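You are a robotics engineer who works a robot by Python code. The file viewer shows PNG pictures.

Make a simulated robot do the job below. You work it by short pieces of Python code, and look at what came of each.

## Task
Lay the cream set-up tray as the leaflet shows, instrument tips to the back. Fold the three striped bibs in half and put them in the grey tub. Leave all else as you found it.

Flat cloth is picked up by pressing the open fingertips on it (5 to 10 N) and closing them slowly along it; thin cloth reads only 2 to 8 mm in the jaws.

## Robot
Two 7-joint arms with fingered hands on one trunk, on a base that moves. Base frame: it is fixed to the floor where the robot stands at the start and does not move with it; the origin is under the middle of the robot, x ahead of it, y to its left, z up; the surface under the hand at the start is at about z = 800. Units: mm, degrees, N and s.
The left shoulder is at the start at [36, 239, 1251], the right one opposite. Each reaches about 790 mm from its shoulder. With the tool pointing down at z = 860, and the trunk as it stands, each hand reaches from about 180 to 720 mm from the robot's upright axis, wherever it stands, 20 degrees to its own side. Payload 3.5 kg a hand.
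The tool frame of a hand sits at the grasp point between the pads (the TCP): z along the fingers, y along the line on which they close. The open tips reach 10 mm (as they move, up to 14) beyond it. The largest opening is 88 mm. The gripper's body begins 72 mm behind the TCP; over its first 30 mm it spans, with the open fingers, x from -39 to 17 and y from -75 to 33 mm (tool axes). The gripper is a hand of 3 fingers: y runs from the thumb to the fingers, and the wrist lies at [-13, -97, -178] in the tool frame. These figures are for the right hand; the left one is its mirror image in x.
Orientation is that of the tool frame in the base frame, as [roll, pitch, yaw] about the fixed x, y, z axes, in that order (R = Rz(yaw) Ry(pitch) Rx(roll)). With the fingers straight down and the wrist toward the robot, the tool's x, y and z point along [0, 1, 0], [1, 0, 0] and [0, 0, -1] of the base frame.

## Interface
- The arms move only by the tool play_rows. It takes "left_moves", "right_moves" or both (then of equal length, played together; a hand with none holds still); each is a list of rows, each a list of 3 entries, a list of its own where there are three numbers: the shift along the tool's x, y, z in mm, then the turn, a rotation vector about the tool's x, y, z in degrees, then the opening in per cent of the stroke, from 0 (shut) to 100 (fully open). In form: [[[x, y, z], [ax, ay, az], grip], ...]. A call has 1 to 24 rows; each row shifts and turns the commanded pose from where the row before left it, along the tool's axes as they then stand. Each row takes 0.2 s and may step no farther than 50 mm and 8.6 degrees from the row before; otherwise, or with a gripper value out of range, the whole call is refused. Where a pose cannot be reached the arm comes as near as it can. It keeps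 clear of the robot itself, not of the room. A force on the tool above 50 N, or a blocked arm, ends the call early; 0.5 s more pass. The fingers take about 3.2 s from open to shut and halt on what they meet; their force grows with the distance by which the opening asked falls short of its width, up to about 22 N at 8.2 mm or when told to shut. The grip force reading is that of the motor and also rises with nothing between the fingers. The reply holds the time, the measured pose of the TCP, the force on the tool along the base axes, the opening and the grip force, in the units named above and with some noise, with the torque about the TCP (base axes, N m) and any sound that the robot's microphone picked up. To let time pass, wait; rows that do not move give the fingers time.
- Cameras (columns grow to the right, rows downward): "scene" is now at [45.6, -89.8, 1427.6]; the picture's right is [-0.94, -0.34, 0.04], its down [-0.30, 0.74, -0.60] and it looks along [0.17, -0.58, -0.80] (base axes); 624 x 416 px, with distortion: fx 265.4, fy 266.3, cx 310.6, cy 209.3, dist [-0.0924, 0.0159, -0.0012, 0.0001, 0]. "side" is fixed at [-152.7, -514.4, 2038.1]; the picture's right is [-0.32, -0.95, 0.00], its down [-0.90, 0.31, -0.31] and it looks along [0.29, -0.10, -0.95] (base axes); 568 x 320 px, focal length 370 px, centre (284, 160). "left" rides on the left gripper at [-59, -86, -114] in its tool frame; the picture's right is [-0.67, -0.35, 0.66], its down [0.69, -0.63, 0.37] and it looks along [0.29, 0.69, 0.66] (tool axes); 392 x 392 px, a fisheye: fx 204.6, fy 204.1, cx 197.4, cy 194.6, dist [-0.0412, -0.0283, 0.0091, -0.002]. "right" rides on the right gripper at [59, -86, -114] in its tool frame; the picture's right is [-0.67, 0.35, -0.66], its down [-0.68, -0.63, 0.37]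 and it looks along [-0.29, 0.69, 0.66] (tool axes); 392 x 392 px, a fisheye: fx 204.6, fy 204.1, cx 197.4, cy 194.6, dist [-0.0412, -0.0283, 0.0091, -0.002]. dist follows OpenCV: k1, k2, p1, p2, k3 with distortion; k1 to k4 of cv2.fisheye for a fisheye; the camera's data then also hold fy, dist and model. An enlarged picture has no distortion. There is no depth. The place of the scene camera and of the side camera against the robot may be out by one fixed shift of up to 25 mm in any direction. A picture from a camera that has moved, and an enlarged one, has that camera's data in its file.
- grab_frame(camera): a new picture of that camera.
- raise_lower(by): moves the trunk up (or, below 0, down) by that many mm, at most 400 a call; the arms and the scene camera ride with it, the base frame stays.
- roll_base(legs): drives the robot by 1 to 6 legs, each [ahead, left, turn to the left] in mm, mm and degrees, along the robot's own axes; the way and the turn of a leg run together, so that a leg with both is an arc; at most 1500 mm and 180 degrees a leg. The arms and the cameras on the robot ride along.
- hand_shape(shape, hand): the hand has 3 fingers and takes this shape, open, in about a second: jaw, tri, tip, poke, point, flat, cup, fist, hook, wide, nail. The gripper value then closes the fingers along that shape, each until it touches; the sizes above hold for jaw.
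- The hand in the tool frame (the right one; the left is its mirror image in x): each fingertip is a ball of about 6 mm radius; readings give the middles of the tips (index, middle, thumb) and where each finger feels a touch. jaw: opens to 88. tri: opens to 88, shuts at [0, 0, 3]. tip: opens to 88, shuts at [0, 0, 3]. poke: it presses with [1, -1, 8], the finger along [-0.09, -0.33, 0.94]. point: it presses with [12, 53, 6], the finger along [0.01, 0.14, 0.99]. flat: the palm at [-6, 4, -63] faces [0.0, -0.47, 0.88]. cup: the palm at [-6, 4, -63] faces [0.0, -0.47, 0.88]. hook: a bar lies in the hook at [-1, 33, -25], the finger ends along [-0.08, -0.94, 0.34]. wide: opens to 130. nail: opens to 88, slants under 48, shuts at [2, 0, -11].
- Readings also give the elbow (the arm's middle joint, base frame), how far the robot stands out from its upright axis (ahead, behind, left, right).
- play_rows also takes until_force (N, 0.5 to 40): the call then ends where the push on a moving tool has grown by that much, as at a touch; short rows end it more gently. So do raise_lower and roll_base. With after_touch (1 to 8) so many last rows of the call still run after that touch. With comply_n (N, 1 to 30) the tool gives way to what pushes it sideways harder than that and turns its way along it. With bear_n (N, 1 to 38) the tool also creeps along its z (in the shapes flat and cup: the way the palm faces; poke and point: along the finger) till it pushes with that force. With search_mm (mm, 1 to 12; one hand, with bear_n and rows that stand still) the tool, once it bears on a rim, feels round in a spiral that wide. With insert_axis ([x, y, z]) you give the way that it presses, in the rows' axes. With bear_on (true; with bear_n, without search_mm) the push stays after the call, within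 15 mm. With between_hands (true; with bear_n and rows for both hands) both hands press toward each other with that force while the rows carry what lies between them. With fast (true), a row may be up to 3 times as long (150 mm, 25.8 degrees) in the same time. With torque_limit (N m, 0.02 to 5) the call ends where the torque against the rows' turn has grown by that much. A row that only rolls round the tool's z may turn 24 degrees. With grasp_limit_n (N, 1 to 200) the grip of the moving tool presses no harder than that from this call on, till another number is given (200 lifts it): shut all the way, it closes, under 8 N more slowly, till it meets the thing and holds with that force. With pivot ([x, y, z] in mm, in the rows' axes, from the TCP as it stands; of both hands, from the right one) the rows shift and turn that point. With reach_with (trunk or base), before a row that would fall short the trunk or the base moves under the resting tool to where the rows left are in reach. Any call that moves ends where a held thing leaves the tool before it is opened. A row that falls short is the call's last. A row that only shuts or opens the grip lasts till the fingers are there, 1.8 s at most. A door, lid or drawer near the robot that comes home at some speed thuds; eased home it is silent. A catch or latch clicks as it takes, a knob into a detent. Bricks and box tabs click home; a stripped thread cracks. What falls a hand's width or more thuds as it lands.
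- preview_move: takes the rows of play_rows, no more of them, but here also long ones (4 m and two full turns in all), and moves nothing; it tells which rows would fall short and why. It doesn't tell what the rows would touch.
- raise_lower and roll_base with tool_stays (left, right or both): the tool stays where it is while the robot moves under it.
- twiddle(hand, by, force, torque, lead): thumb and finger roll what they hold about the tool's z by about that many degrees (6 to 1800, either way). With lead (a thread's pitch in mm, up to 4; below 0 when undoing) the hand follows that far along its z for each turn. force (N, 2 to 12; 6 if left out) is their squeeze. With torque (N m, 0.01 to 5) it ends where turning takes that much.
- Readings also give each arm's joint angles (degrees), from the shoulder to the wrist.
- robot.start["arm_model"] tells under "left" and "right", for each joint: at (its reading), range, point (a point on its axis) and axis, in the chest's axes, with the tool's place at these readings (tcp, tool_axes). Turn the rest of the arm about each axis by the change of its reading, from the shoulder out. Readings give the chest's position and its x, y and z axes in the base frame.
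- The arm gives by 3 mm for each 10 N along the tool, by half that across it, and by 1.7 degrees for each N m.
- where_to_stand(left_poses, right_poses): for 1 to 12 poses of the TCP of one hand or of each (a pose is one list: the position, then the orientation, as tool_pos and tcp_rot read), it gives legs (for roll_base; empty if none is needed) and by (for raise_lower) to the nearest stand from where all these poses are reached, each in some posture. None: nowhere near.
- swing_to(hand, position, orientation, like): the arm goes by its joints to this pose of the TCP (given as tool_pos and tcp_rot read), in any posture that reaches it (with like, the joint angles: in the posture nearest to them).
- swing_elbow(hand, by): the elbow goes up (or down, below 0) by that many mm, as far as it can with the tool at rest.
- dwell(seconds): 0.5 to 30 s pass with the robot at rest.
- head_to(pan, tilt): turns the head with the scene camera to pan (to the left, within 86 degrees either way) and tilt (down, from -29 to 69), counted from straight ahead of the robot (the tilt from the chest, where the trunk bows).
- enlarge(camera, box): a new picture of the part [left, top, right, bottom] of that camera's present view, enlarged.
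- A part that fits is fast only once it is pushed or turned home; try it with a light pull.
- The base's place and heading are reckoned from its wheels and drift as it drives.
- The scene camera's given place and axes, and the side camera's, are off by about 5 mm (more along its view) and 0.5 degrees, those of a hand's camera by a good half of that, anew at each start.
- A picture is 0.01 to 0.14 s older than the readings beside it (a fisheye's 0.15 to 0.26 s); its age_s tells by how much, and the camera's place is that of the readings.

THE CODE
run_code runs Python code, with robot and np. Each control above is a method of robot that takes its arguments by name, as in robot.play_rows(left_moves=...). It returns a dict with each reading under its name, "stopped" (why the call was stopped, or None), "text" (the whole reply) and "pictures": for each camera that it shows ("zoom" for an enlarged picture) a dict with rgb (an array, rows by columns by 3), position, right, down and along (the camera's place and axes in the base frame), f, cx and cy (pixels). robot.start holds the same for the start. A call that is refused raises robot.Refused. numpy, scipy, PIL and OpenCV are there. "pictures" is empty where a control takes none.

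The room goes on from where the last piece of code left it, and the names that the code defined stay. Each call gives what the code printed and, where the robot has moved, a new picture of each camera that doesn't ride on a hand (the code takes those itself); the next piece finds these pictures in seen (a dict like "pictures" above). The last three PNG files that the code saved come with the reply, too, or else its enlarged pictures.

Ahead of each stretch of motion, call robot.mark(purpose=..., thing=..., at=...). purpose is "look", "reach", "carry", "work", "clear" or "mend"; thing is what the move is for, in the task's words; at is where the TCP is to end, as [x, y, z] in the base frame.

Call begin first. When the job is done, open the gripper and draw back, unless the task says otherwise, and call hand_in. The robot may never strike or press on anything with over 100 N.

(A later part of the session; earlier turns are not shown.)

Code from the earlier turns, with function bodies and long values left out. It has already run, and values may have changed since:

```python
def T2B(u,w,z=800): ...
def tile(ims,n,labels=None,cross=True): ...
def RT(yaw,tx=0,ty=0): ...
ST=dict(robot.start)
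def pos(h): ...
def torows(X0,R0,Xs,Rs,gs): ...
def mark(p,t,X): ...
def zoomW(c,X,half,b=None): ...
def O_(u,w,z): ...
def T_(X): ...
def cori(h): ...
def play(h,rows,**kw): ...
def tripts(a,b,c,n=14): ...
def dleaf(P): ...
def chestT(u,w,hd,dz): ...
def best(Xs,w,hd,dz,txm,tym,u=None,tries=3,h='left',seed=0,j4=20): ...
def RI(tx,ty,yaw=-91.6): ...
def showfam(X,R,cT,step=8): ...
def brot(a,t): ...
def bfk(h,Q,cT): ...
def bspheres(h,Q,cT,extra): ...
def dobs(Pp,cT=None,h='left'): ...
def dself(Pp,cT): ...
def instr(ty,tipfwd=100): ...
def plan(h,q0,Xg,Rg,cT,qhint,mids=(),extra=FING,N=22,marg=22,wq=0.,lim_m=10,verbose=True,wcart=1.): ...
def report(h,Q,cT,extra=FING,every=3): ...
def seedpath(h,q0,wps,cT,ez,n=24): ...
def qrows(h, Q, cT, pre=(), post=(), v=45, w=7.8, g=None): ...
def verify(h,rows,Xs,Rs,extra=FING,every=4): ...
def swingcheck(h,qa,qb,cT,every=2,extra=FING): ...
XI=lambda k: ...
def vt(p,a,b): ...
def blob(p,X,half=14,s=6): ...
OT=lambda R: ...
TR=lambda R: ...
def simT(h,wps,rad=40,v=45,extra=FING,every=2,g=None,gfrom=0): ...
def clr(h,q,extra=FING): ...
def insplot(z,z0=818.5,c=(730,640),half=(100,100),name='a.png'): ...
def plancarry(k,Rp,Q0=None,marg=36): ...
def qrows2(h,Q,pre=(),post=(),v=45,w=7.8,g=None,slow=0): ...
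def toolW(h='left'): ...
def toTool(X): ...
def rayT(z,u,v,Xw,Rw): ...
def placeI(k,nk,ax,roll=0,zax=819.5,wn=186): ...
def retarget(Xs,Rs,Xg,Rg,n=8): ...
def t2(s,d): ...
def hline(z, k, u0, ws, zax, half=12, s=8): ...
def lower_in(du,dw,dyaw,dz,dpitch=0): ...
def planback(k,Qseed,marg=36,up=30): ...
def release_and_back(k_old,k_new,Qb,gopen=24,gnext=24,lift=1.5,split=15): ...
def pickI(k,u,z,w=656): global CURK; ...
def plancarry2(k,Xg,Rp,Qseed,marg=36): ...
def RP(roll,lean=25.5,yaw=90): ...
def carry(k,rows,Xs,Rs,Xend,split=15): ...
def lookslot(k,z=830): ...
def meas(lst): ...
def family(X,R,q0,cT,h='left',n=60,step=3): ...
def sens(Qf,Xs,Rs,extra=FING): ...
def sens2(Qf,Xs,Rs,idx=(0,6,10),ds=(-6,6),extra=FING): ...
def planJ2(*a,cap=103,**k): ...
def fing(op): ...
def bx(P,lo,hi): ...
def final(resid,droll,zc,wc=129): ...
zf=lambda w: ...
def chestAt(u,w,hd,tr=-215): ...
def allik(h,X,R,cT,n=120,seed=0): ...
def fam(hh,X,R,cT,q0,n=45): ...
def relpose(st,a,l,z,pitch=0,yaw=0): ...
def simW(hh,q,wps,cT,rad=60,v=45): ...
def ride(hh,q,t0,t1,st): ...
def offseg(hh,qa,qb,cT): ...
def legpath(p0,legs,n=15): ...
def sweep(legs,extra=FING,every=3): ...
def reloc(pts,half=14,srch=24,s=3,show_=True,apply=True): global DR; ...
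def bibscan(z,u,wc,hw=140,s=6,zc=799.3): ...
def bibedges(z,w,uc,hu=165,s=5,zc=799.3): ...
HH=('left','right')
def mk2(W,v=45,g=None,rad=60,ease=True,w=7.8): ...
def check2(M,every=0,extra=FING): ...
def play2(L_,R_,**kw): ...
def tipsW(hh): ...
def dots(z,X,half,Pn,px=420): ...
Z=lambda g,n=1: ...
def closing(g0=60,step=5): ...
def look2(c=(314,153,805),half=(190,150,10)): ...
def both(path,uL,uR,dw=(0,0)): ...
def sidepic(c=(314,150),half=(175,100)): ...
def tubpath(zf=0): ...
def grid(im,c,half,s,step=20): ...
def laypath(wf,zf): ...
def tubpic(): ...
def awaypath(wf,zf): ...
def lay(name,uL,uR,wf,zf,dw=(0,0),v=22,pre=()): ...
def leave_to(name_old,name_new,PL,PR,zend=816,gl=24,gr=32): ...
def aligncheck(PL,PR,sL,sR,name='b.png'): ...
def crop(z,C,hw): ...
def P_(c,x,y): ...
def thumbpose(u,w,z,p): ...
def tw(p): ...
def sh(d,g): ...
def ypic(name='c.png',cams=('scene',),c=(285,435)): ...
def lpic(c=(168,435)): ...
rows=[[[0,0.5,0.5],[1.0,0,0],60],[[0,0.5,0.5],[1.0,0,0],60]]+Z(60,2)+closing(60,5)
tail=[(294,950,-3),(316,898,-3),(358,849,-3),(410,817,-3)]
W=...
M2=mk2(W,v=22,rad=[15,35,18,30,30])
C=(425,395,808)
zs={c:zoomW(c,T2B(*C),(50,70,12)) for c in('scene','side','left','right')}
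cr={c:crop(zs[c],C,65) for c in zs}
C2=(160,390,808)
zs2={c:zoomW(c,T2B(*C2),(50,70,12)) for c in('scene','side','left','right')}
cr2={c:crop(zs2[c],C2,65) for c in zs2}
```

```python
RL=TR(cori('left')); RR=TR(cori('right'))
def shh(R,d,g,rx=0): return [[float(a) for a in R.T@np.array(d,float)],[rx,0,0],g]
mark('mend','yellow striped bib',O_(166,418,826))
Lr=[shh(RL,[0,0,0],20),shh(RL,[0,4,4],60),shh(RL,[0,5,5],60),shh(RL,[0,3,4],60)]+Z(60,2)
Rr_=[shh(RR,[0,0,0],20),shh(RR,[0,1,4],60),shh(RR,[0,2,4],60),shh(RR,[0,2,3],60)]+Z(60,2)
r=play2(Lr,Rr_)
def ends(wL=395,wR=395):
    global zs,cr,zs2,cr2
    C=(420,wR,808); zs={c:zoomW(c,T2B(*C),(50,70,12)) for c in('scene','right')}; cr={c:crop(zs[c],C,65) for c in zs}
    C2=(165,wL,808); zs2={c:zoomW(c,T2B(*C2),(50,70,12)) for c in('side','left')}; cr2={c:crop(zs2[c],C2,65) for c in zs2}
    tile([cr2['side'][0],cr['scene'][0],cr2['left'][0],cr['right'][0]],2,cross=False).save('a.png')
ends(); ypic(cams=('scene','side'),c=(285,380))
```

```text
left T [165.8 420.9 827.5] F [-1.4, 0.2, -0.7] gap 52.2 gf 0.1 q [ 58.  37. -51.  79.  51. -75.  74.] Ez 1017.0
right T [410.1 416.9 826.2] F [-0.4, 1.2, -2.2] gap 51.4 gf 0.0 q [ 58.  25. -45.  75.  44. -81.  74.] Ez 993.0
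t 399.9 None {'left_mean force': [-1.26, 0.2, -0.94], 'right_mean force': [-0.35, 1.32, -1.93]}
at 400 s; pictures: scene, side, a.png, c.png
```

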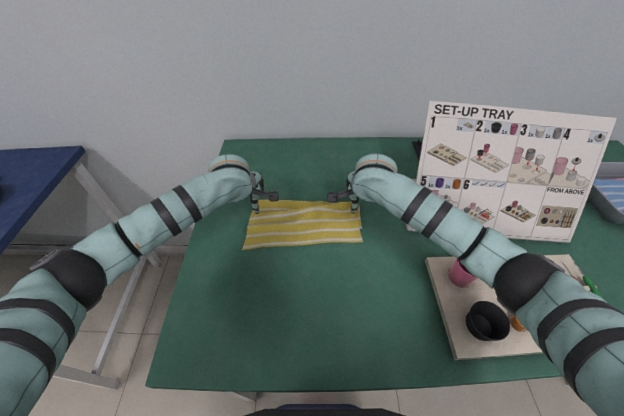

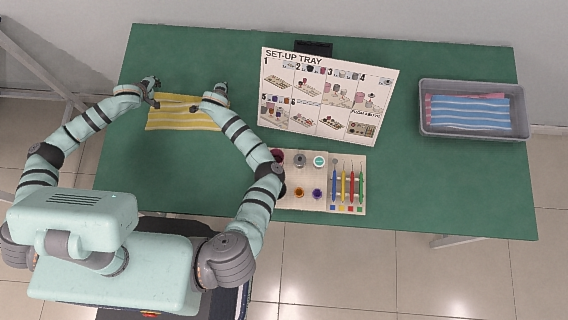

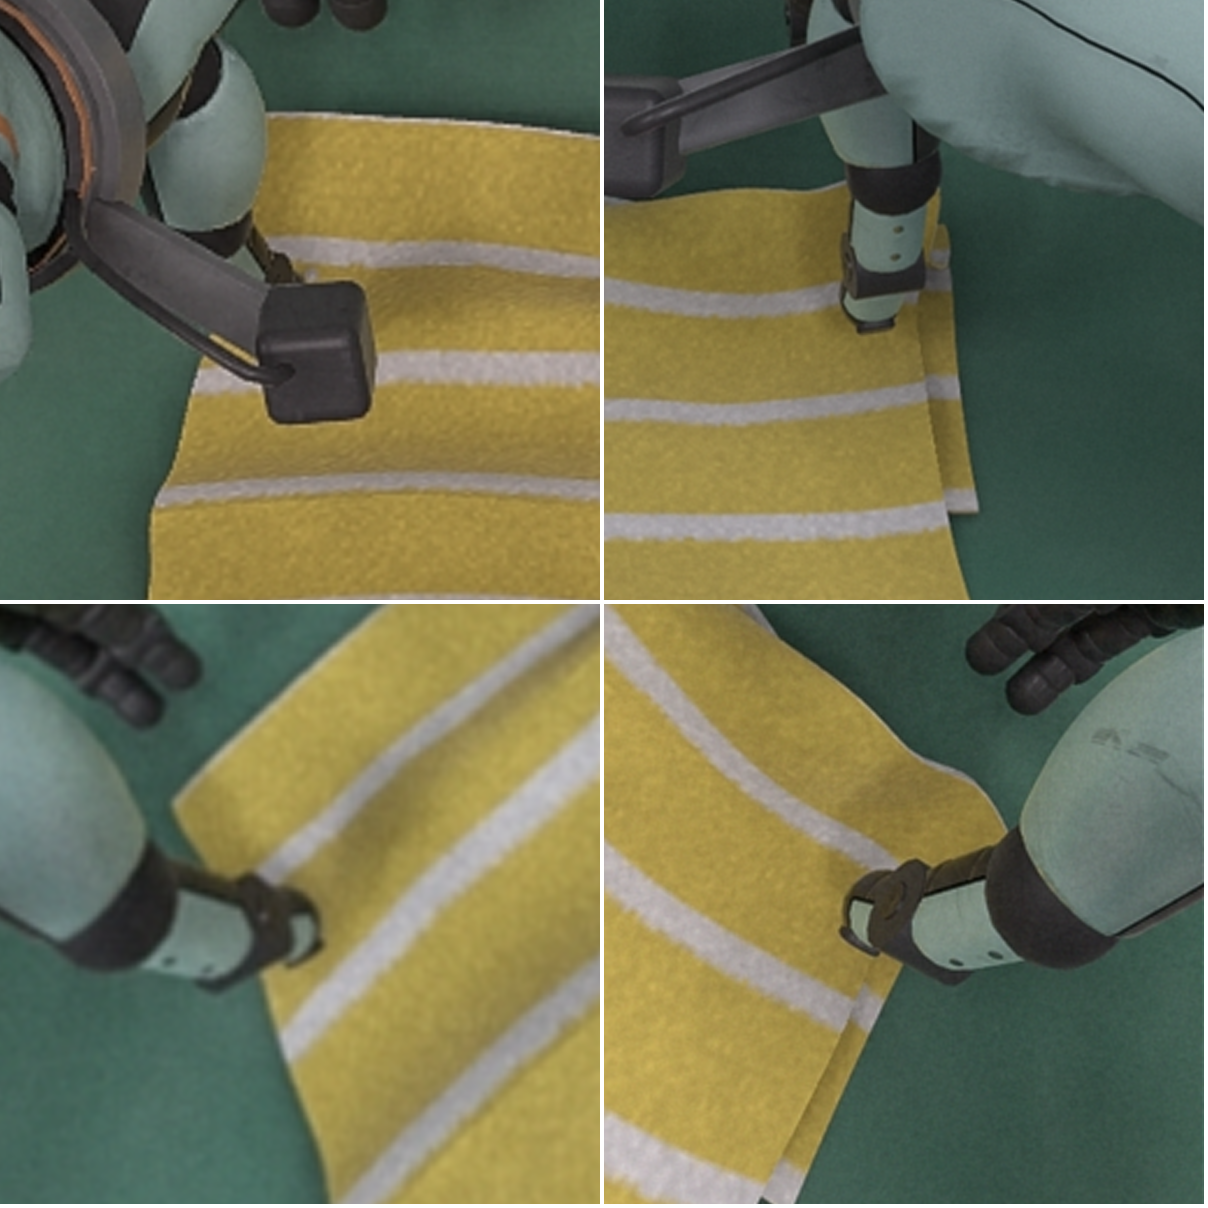

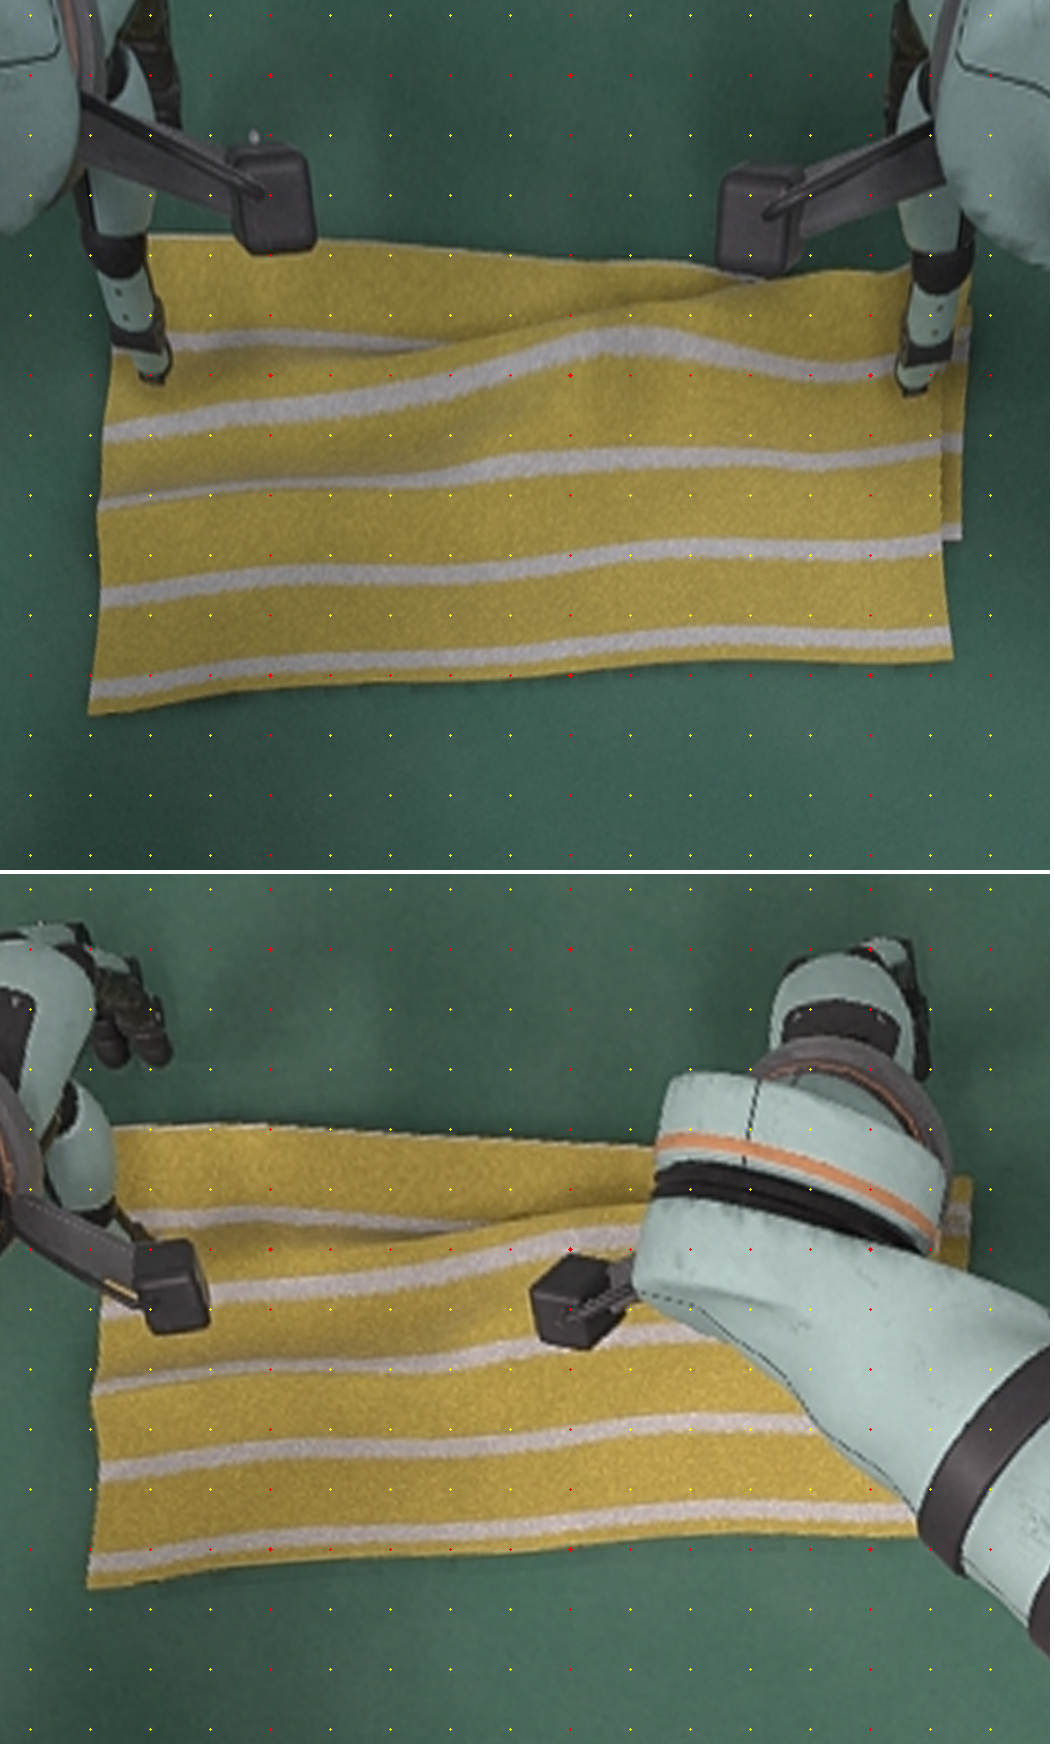

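```python
C=(428,412,808)
z_={c:zoomW(c,T2B(*C),(18,22,10)) for c in('scene','side','right','left')}
tile([crop(z_[c],C,28 if c!='left' else 60)[0] for c in z_],2,cross=False).save('a.png')
C=(370,420,810)
z_={c:zoomW(c,T2B(*C),(60,30,10)) for c in('scene','left','right')}
tile([crop(z_[c],C,70)[0] for c in z_],3,cross=False).save('b.png')
```

```text
at 400 s; pictures: a.png, b.png
```

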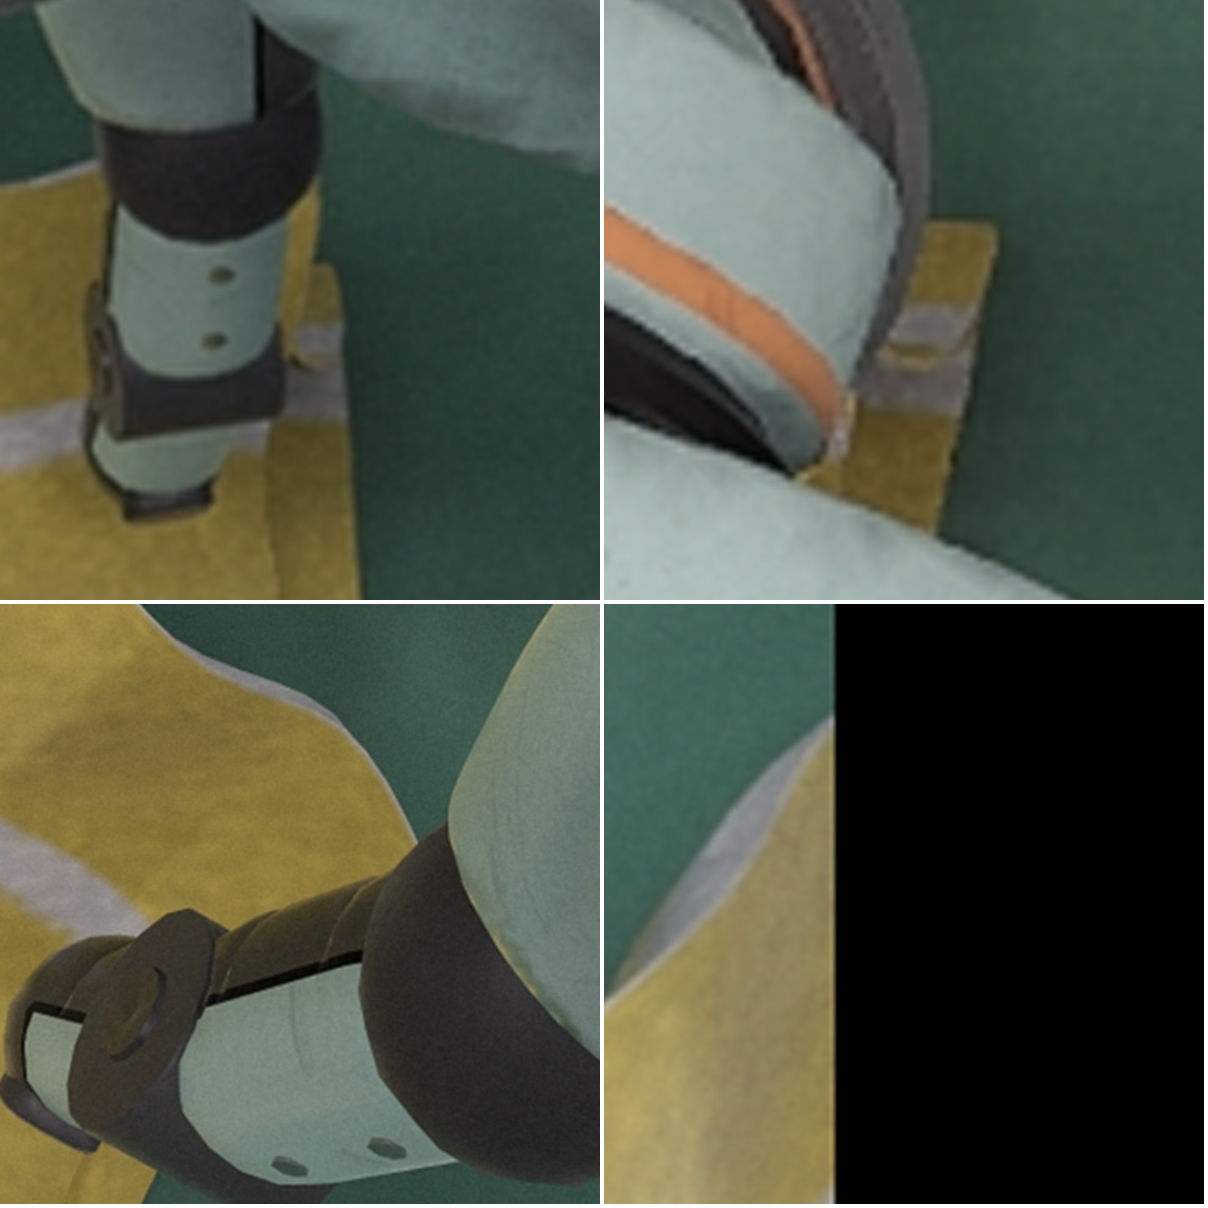

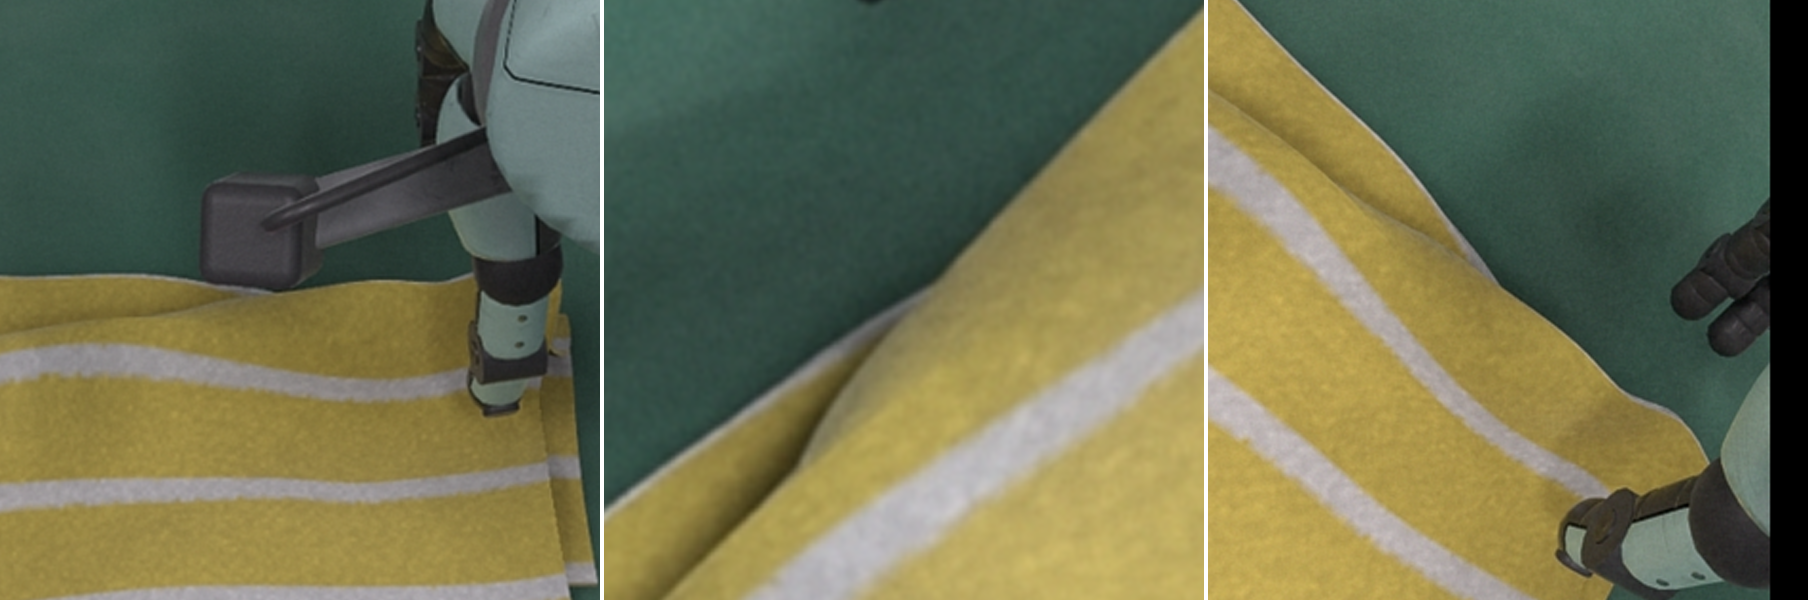

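```python
TH_=np.array([0,-32.5,2.6])
W={'left':[thumbpose(168,392,818,-4.5),thumbpose(168,392,810,-4.5)],'right':[thumbpose(405,401,824,-9),thumbpose(405,402,810,-9)]}
M2=mk2(W,v=7,rad=5,g=60)
print(np.round([T_(x) for x in M2['right'][1]]).tolist())
mark('work','yellow striped bib',O_(405,392,815))
if check2(M2):
    r=play2(M2['left'][0],M2['right'][0])
    RL=TR(cori('left')); RR=TR(cori('right'))
    ds=np.array([2,5,7,8,8,6,4,2.])
    r=play2(Z(60,3)+[shh(RL,[0,-d*10/42,0],60) for d in ds]+Z(60),Z(60,3)+[shh(RR,[0,-d,0],60) for d in ds]+Z(60),bear_n=4)
    for hh in HH: print(tipsW(hh).round(1).tolist())
    ends(395,385); ypic(cams=('scene','side'),c=(285,380))
```

```text
[[409.0, 420.0, 827.0], [408.0, 425.0, 829.0], [406.0, 431.0, 830.0], [405.0, 433.0, 825.0], [405.0, 434.0, 820.0], [405.0, 434.0, 818.0]]
left 6 rows, end [ 58.  35. -52.  77.  47. -72.  75.] elbow z min 1008
  min clearance 3 (knot 5, sphere 22), arm 136, self 235, joint margin 58, TCP way 12
right 6 rows, end [ 58.  24. -47.  72.  35. -72.  75.] elbow z min 988
  min clearance 5 (knot 5, sphere 24), arm 63, self 193, joint margin 47, TCP way 26
preview in reach
left T [167.9 424.  814.8] F [-3.0, -0.5, 0.2] gap 52.2 gf 0.1 q [ 58.  35. -51.  77.  47. -72.  74.] Ez 1010.0
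right T [405.4 433.5 817.7] F [-0.4, 0.6, 1.0] gap 51.4 gf 0.1 q [ 58.  23. -47.  72.  35. -74.  75.] Ez 988.0
t 401.4 None {}
left T [167.7 415.  813.2] F [0.9, -2.4, 3.7] gap 53.0 gf 0.1 q [ 56.  36. -51.  80.  47. -73.  76.] Ez 1007.0
right T [404.9 393.  815.2] F [5.6, -1.2, 7.8] gap 54.4 gf 0.2 q [ 52.  25. -46.  84.  34. -81.  80.] Ez 967.0
t 404.4 None {}
[[172.8, 446.8, 813.0], [158.5, 448.1, 812.4], [168.1, 380.8, 808.6]]
[[399.7, 424.4, 815.8], [413.5, 424.5, 816.2], [404.4, 360.9, 807.8]]
at 404 s; pictures: scene, side, a.png, c.png
```

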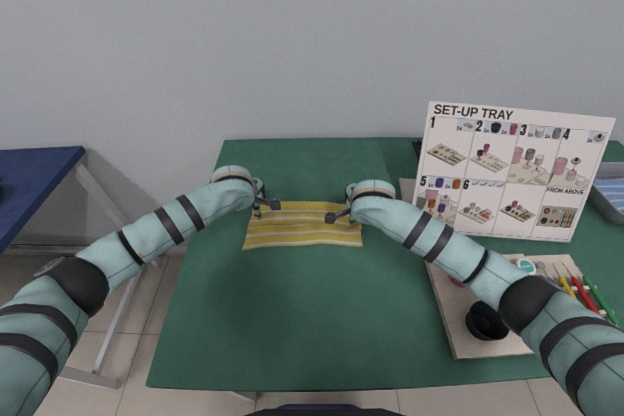

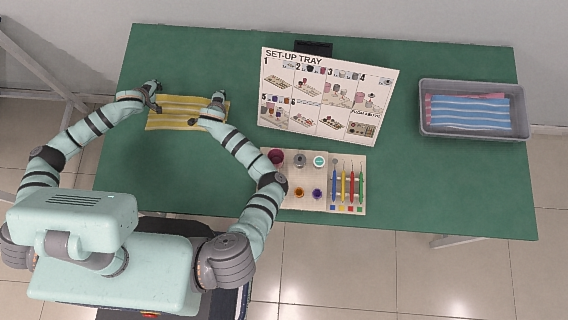

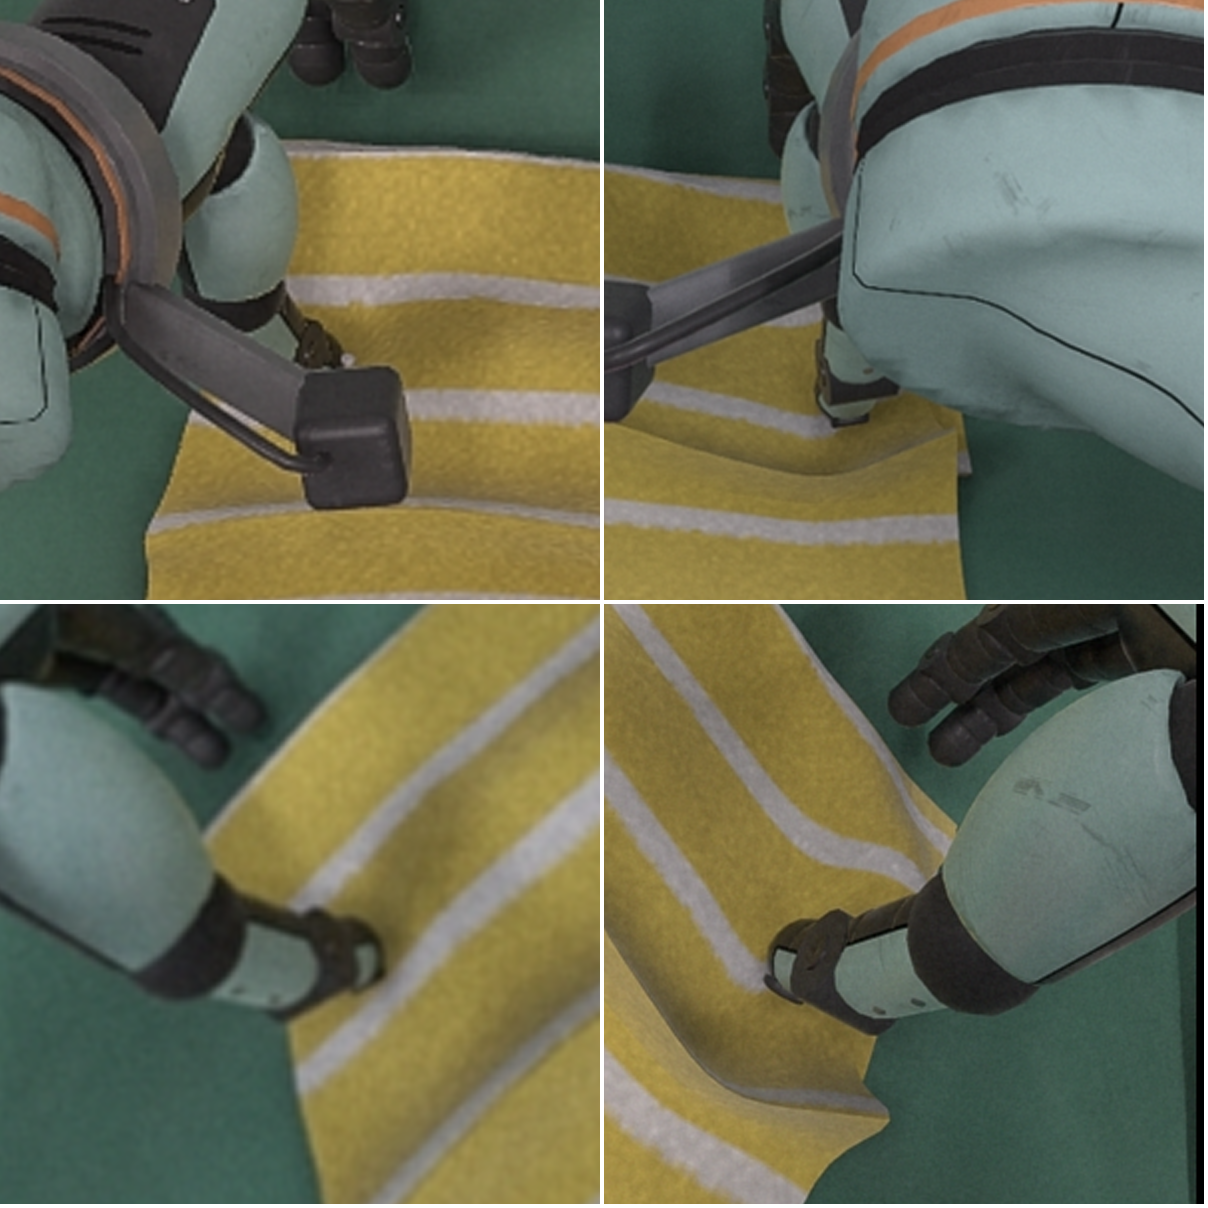

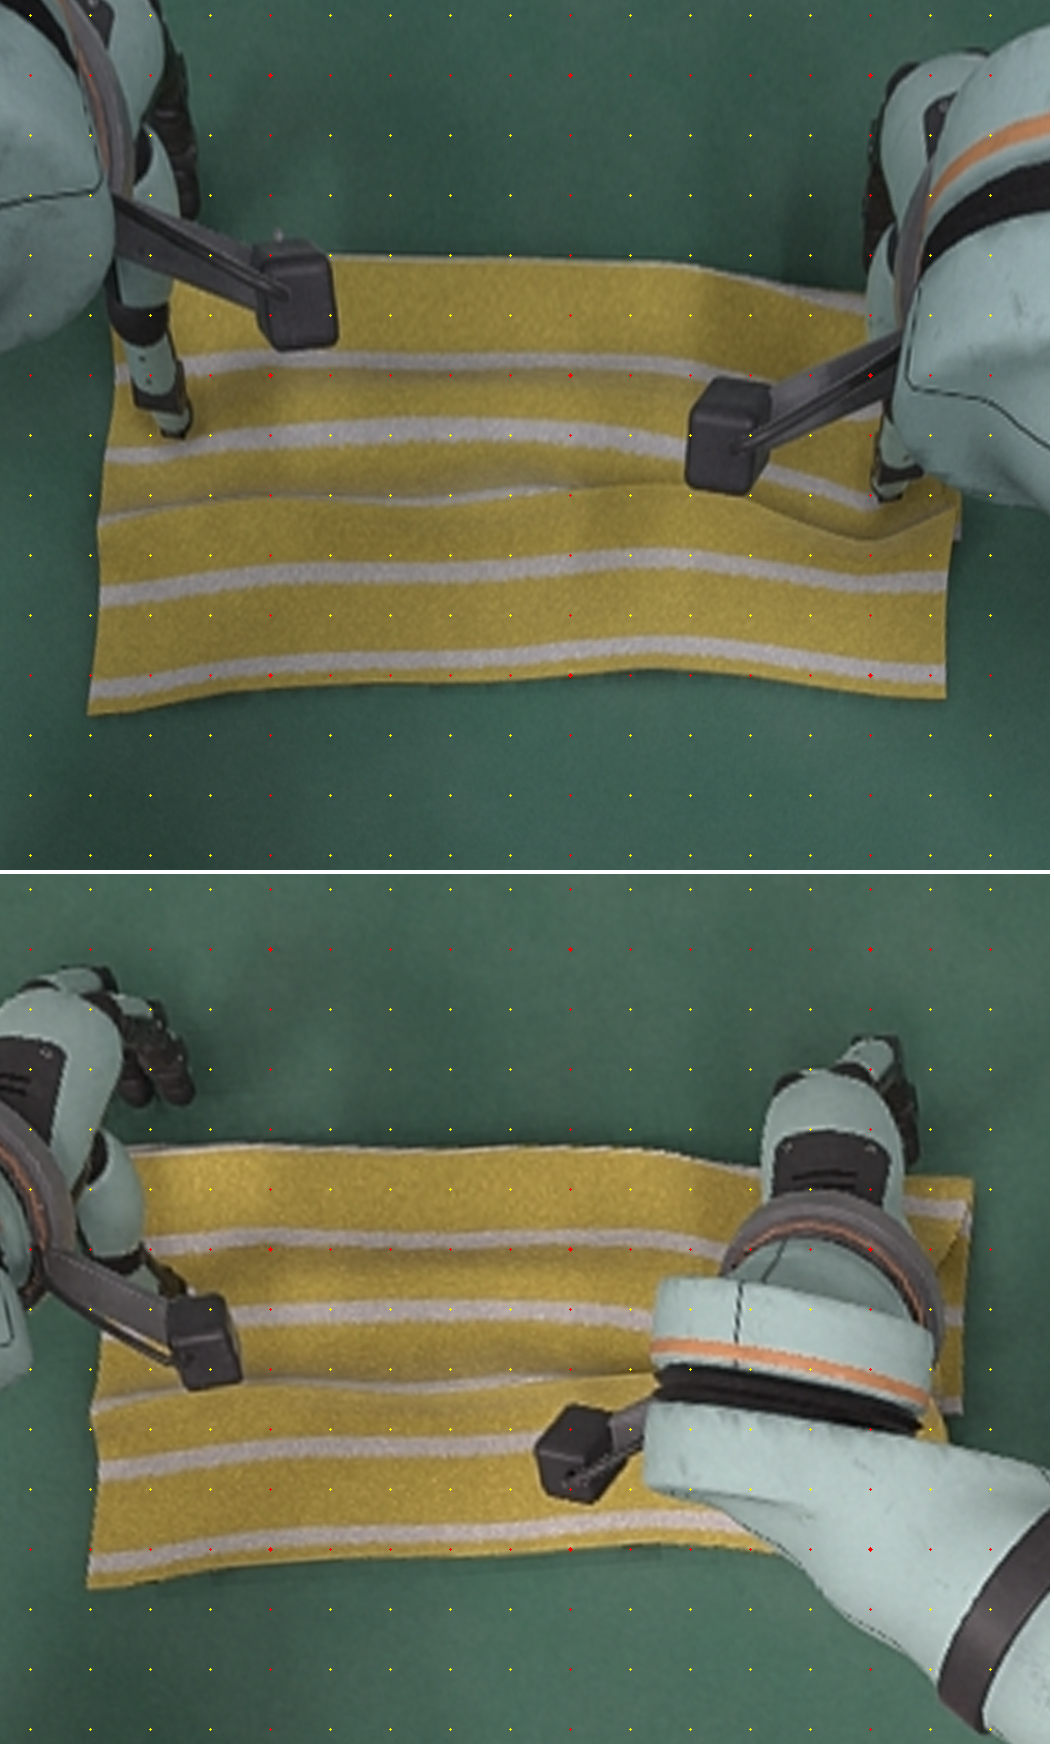

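```python
def wipe2(dL,dR,du=(0,0),p1=(-4.5,-4.5),prof=(2,5,7,8,8,8,8,8,7,5,3),g=(60,60)):
    k=np.cumsum(prof)/np.sum(prof); out=[]
    for hh,d,uu,pe,gg in zip(HH,(dL,dR),du,p1,g):
        R0=TR(cori(hh)); p0=np.degrees(np.arcsin(-R0[1,2])); t0=T_(pos(hh))+R0@TH_
        ps=[thumbpose(t0[0]+uu*kk,t0[1]+d*kk,t0[2],p0+(pe-p0)*kk) for kk in k]
        out.append(torows(pos(hh),cori(hh),[O_(*p[0]) for p in ps],[OT(p[1]) for p in ps],[gg]*len(k))+Z(gg))
    return out
Lr,Rr_=wipe2(54,72,du=(0,5))
mark('work','yellow striped bib',O_(410,465,812))
r=play2(Lr,Rr_,bear_n=4.5)
for hh in HH: print(tipsW(hh).round(1).tolist())
ends(440,440); ypic(cams=('scene','side'),c=(285,400))
```

```text
left T [168.4 467.4 813.2] F [-2.7, 2.0, 2.8] gap 51.5 gf 0.1 q [ 63.  30. -51.  61.  48. -64.  65.] Ez 1023.0
right T [410.3 464.3 811.8] F [-2.2, 2.6, 1.9] gap 50.2 gf 0.0 q [ 64.  19. -45.  56.  41. -67.  65.] Ez 1009.0
t 407.1 None {}
[[173.4, 499.2, 813.0], [159.1, 500.5, 812.4], [168.8, 436.1, 809.2]]
[[405.0, 495.6, 810.2], [418.8, 495.8, 810.6], [410.8, 432.5, 807.4]]
at 407 s; pictures: scene, side, a.png, c.png
```

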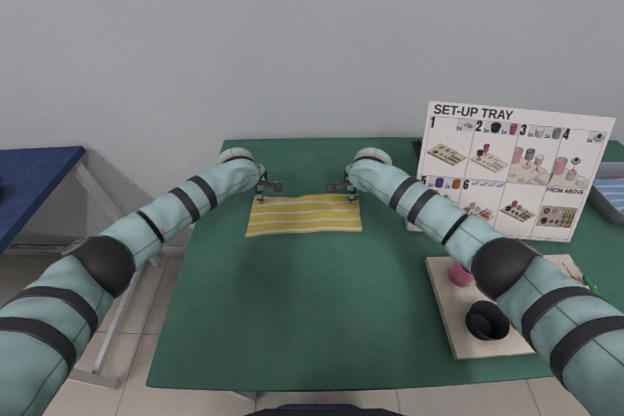

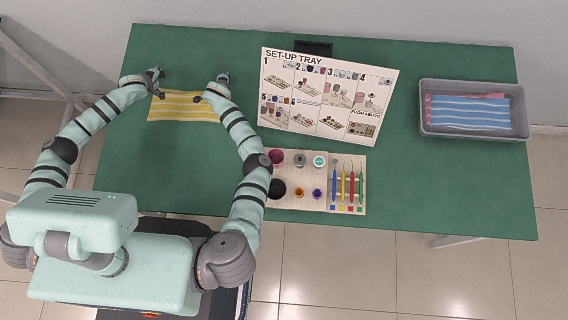

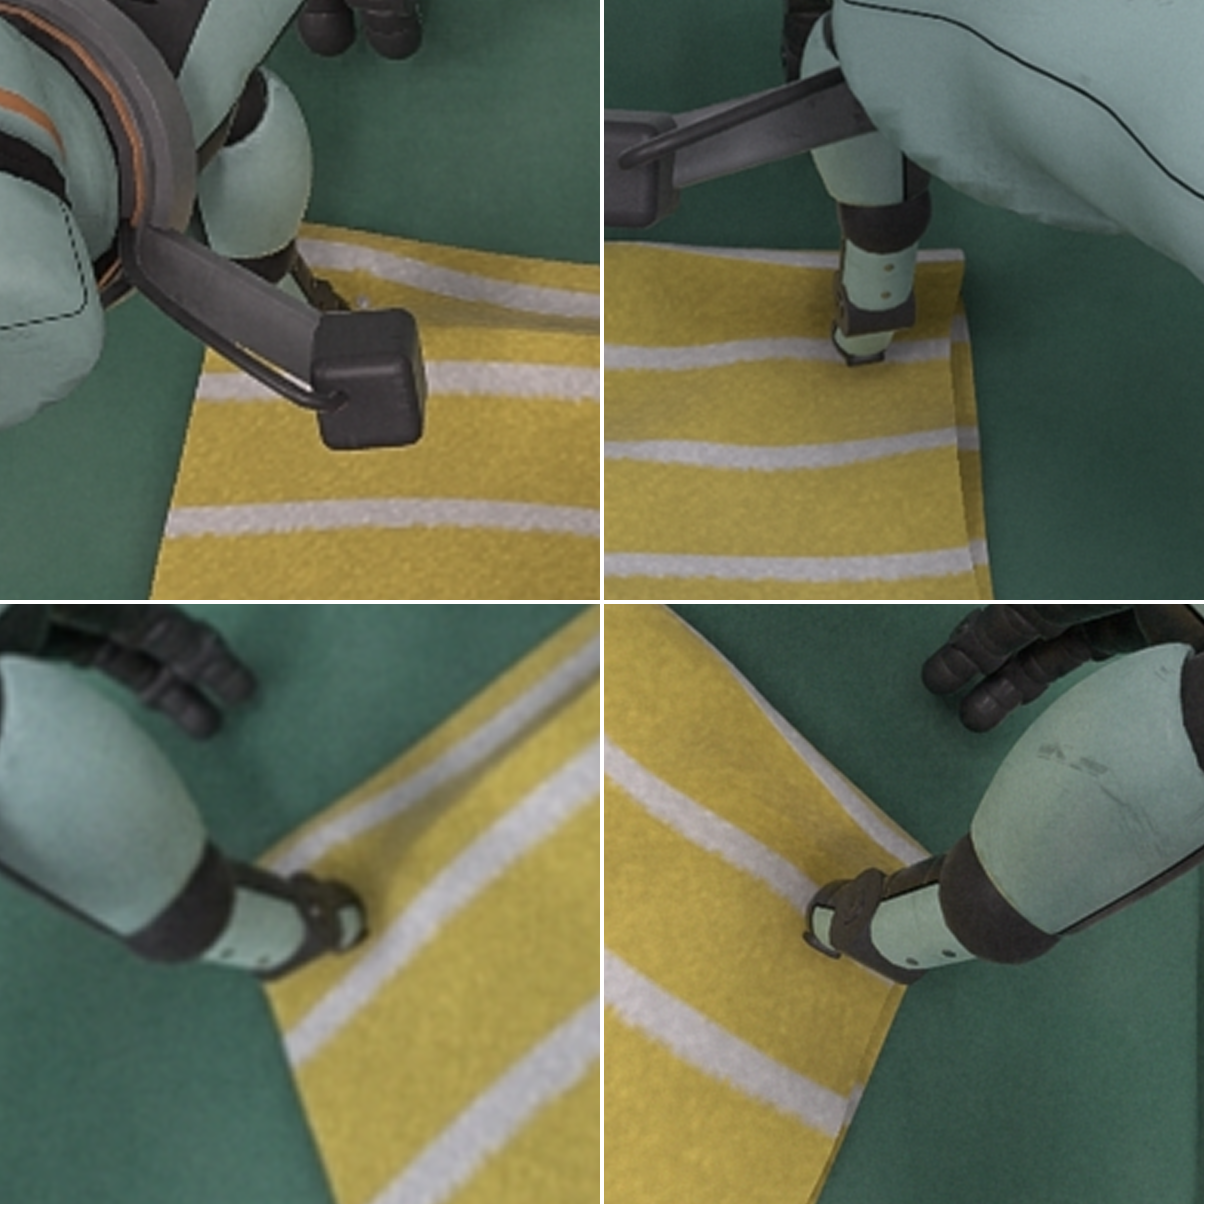

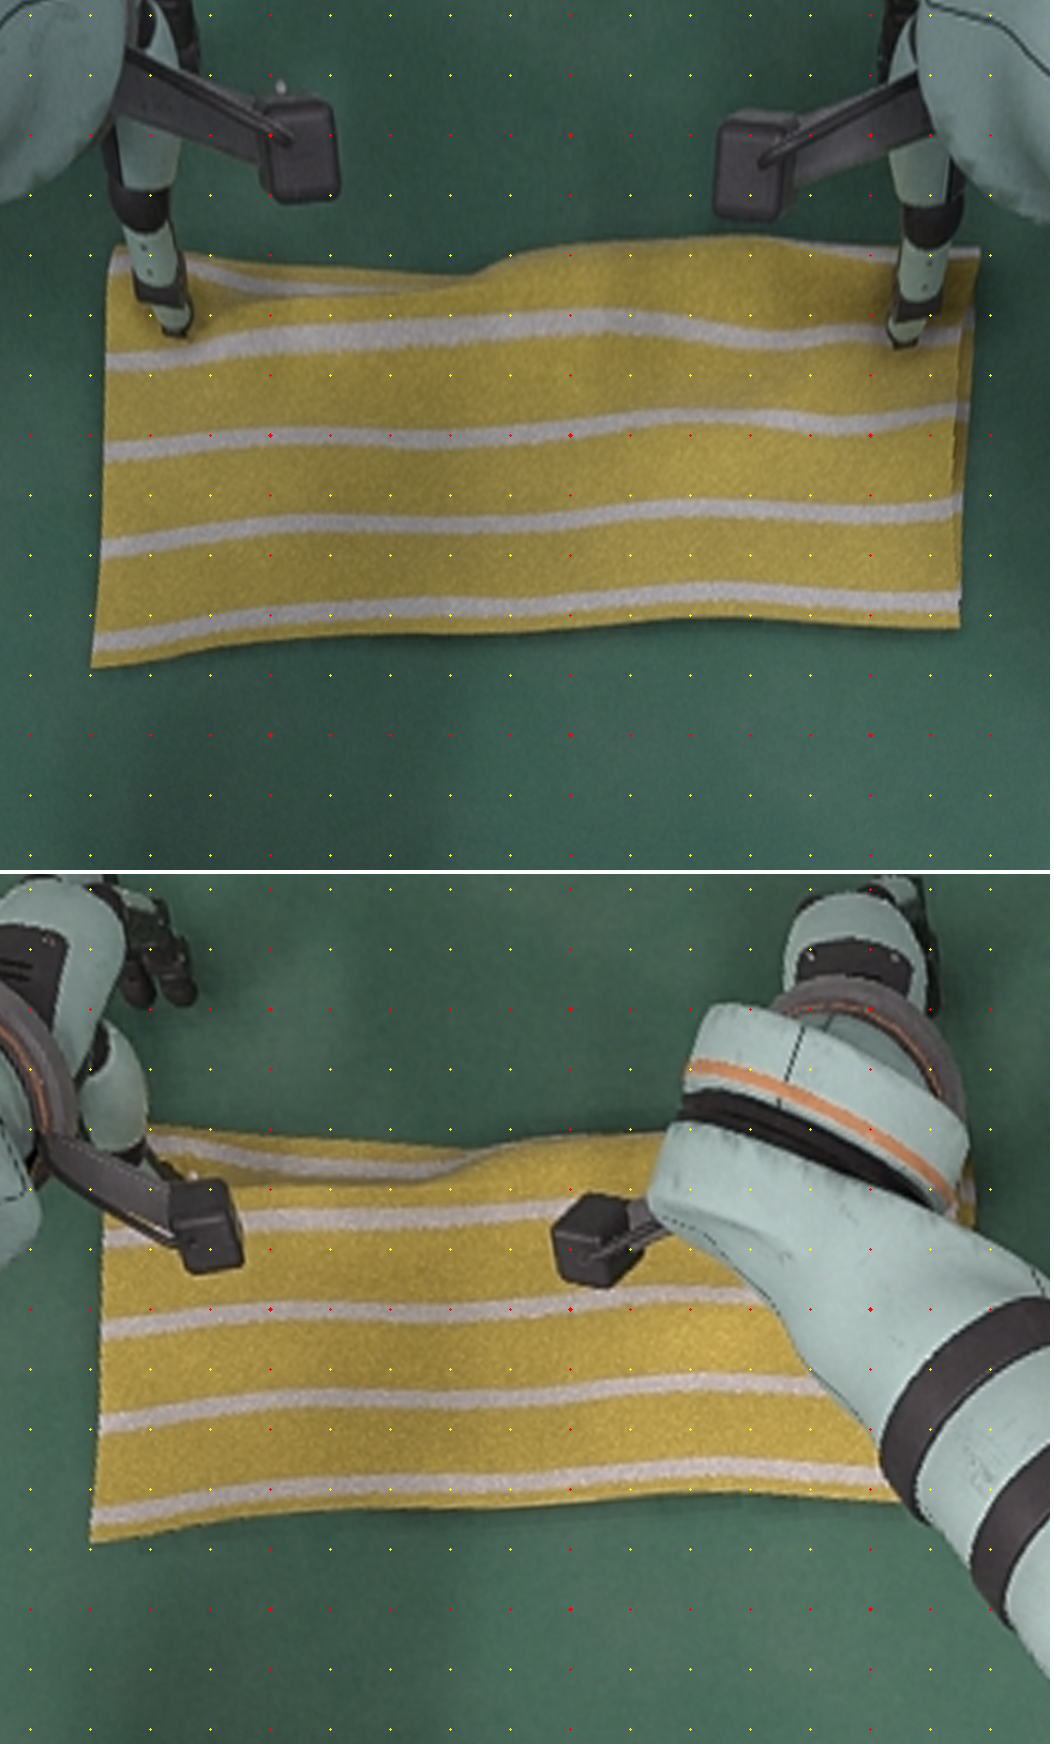

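```python
def close2(dL,dR,g0,g1,p1,n=9):
    out=[]
    for hh,d in zip(HH,(dL,dR)):
        R0=TR(cori(hh)); p0=np.degrees(np.arcsin(-R0[1,2])); yo=lambda g:np.array([0,-(6.3+0.437*g),2.6]); t0=T_(pos(hh))+R0@yo(g0)
        Xs=[];Rs=[];gs=[]
        for kk in np.arange(1,n+1)/n:
            g=g0+(g1-g0)*kk; R=RT(0,p0+(p1-p0)*kk); Xs.append(O_(*(t0+[0,d*kk,0]-R@yo(g)))); Rs.append(OT(R)); gs.append(round(g,1))
        out.append(torows(pos(hh),cori(hh),Xs,Rs,gs)+Z(g1))
    return out
Lr,Rr_=close2(10,-1,60,22,-2.2)
mark('work','yellow striped bib',O_(410,447,811))
r=play2(Lr,Rr_,bear_n=4)
for hh in HH: print(tipsW(hh).round(1).tolist())
ends(445,440); ypic(cams=('scene','side'),c=(285,400))
```

```text
left T [168.7 462.5 811.3] F [-2.2, -0.6, 1.5] gap 21.0 gf 0.1 q [ 63.  30. -51.  61.  50. -65.  64.] Ez 1023.0
right T [410.2 447.9 809.3] F [2.7, 0.7, 2.8] gap 20.0 gf 0.2 q [ 62.  20. -44.  60.  43. -72.  67.] Ez 1002.0
t 409.6 None {}
[[173.6, 474.3, 808.1], [159.7, 476.4, 809.2], [168.1, 446.3, 808.6]]
[[405.0, 461.8, 806.5], [418.7, 464.9, 807.2], [410.5, 436.2, 807.5]]
at 411 s; pictures: scene, side, a.png, c.png
```

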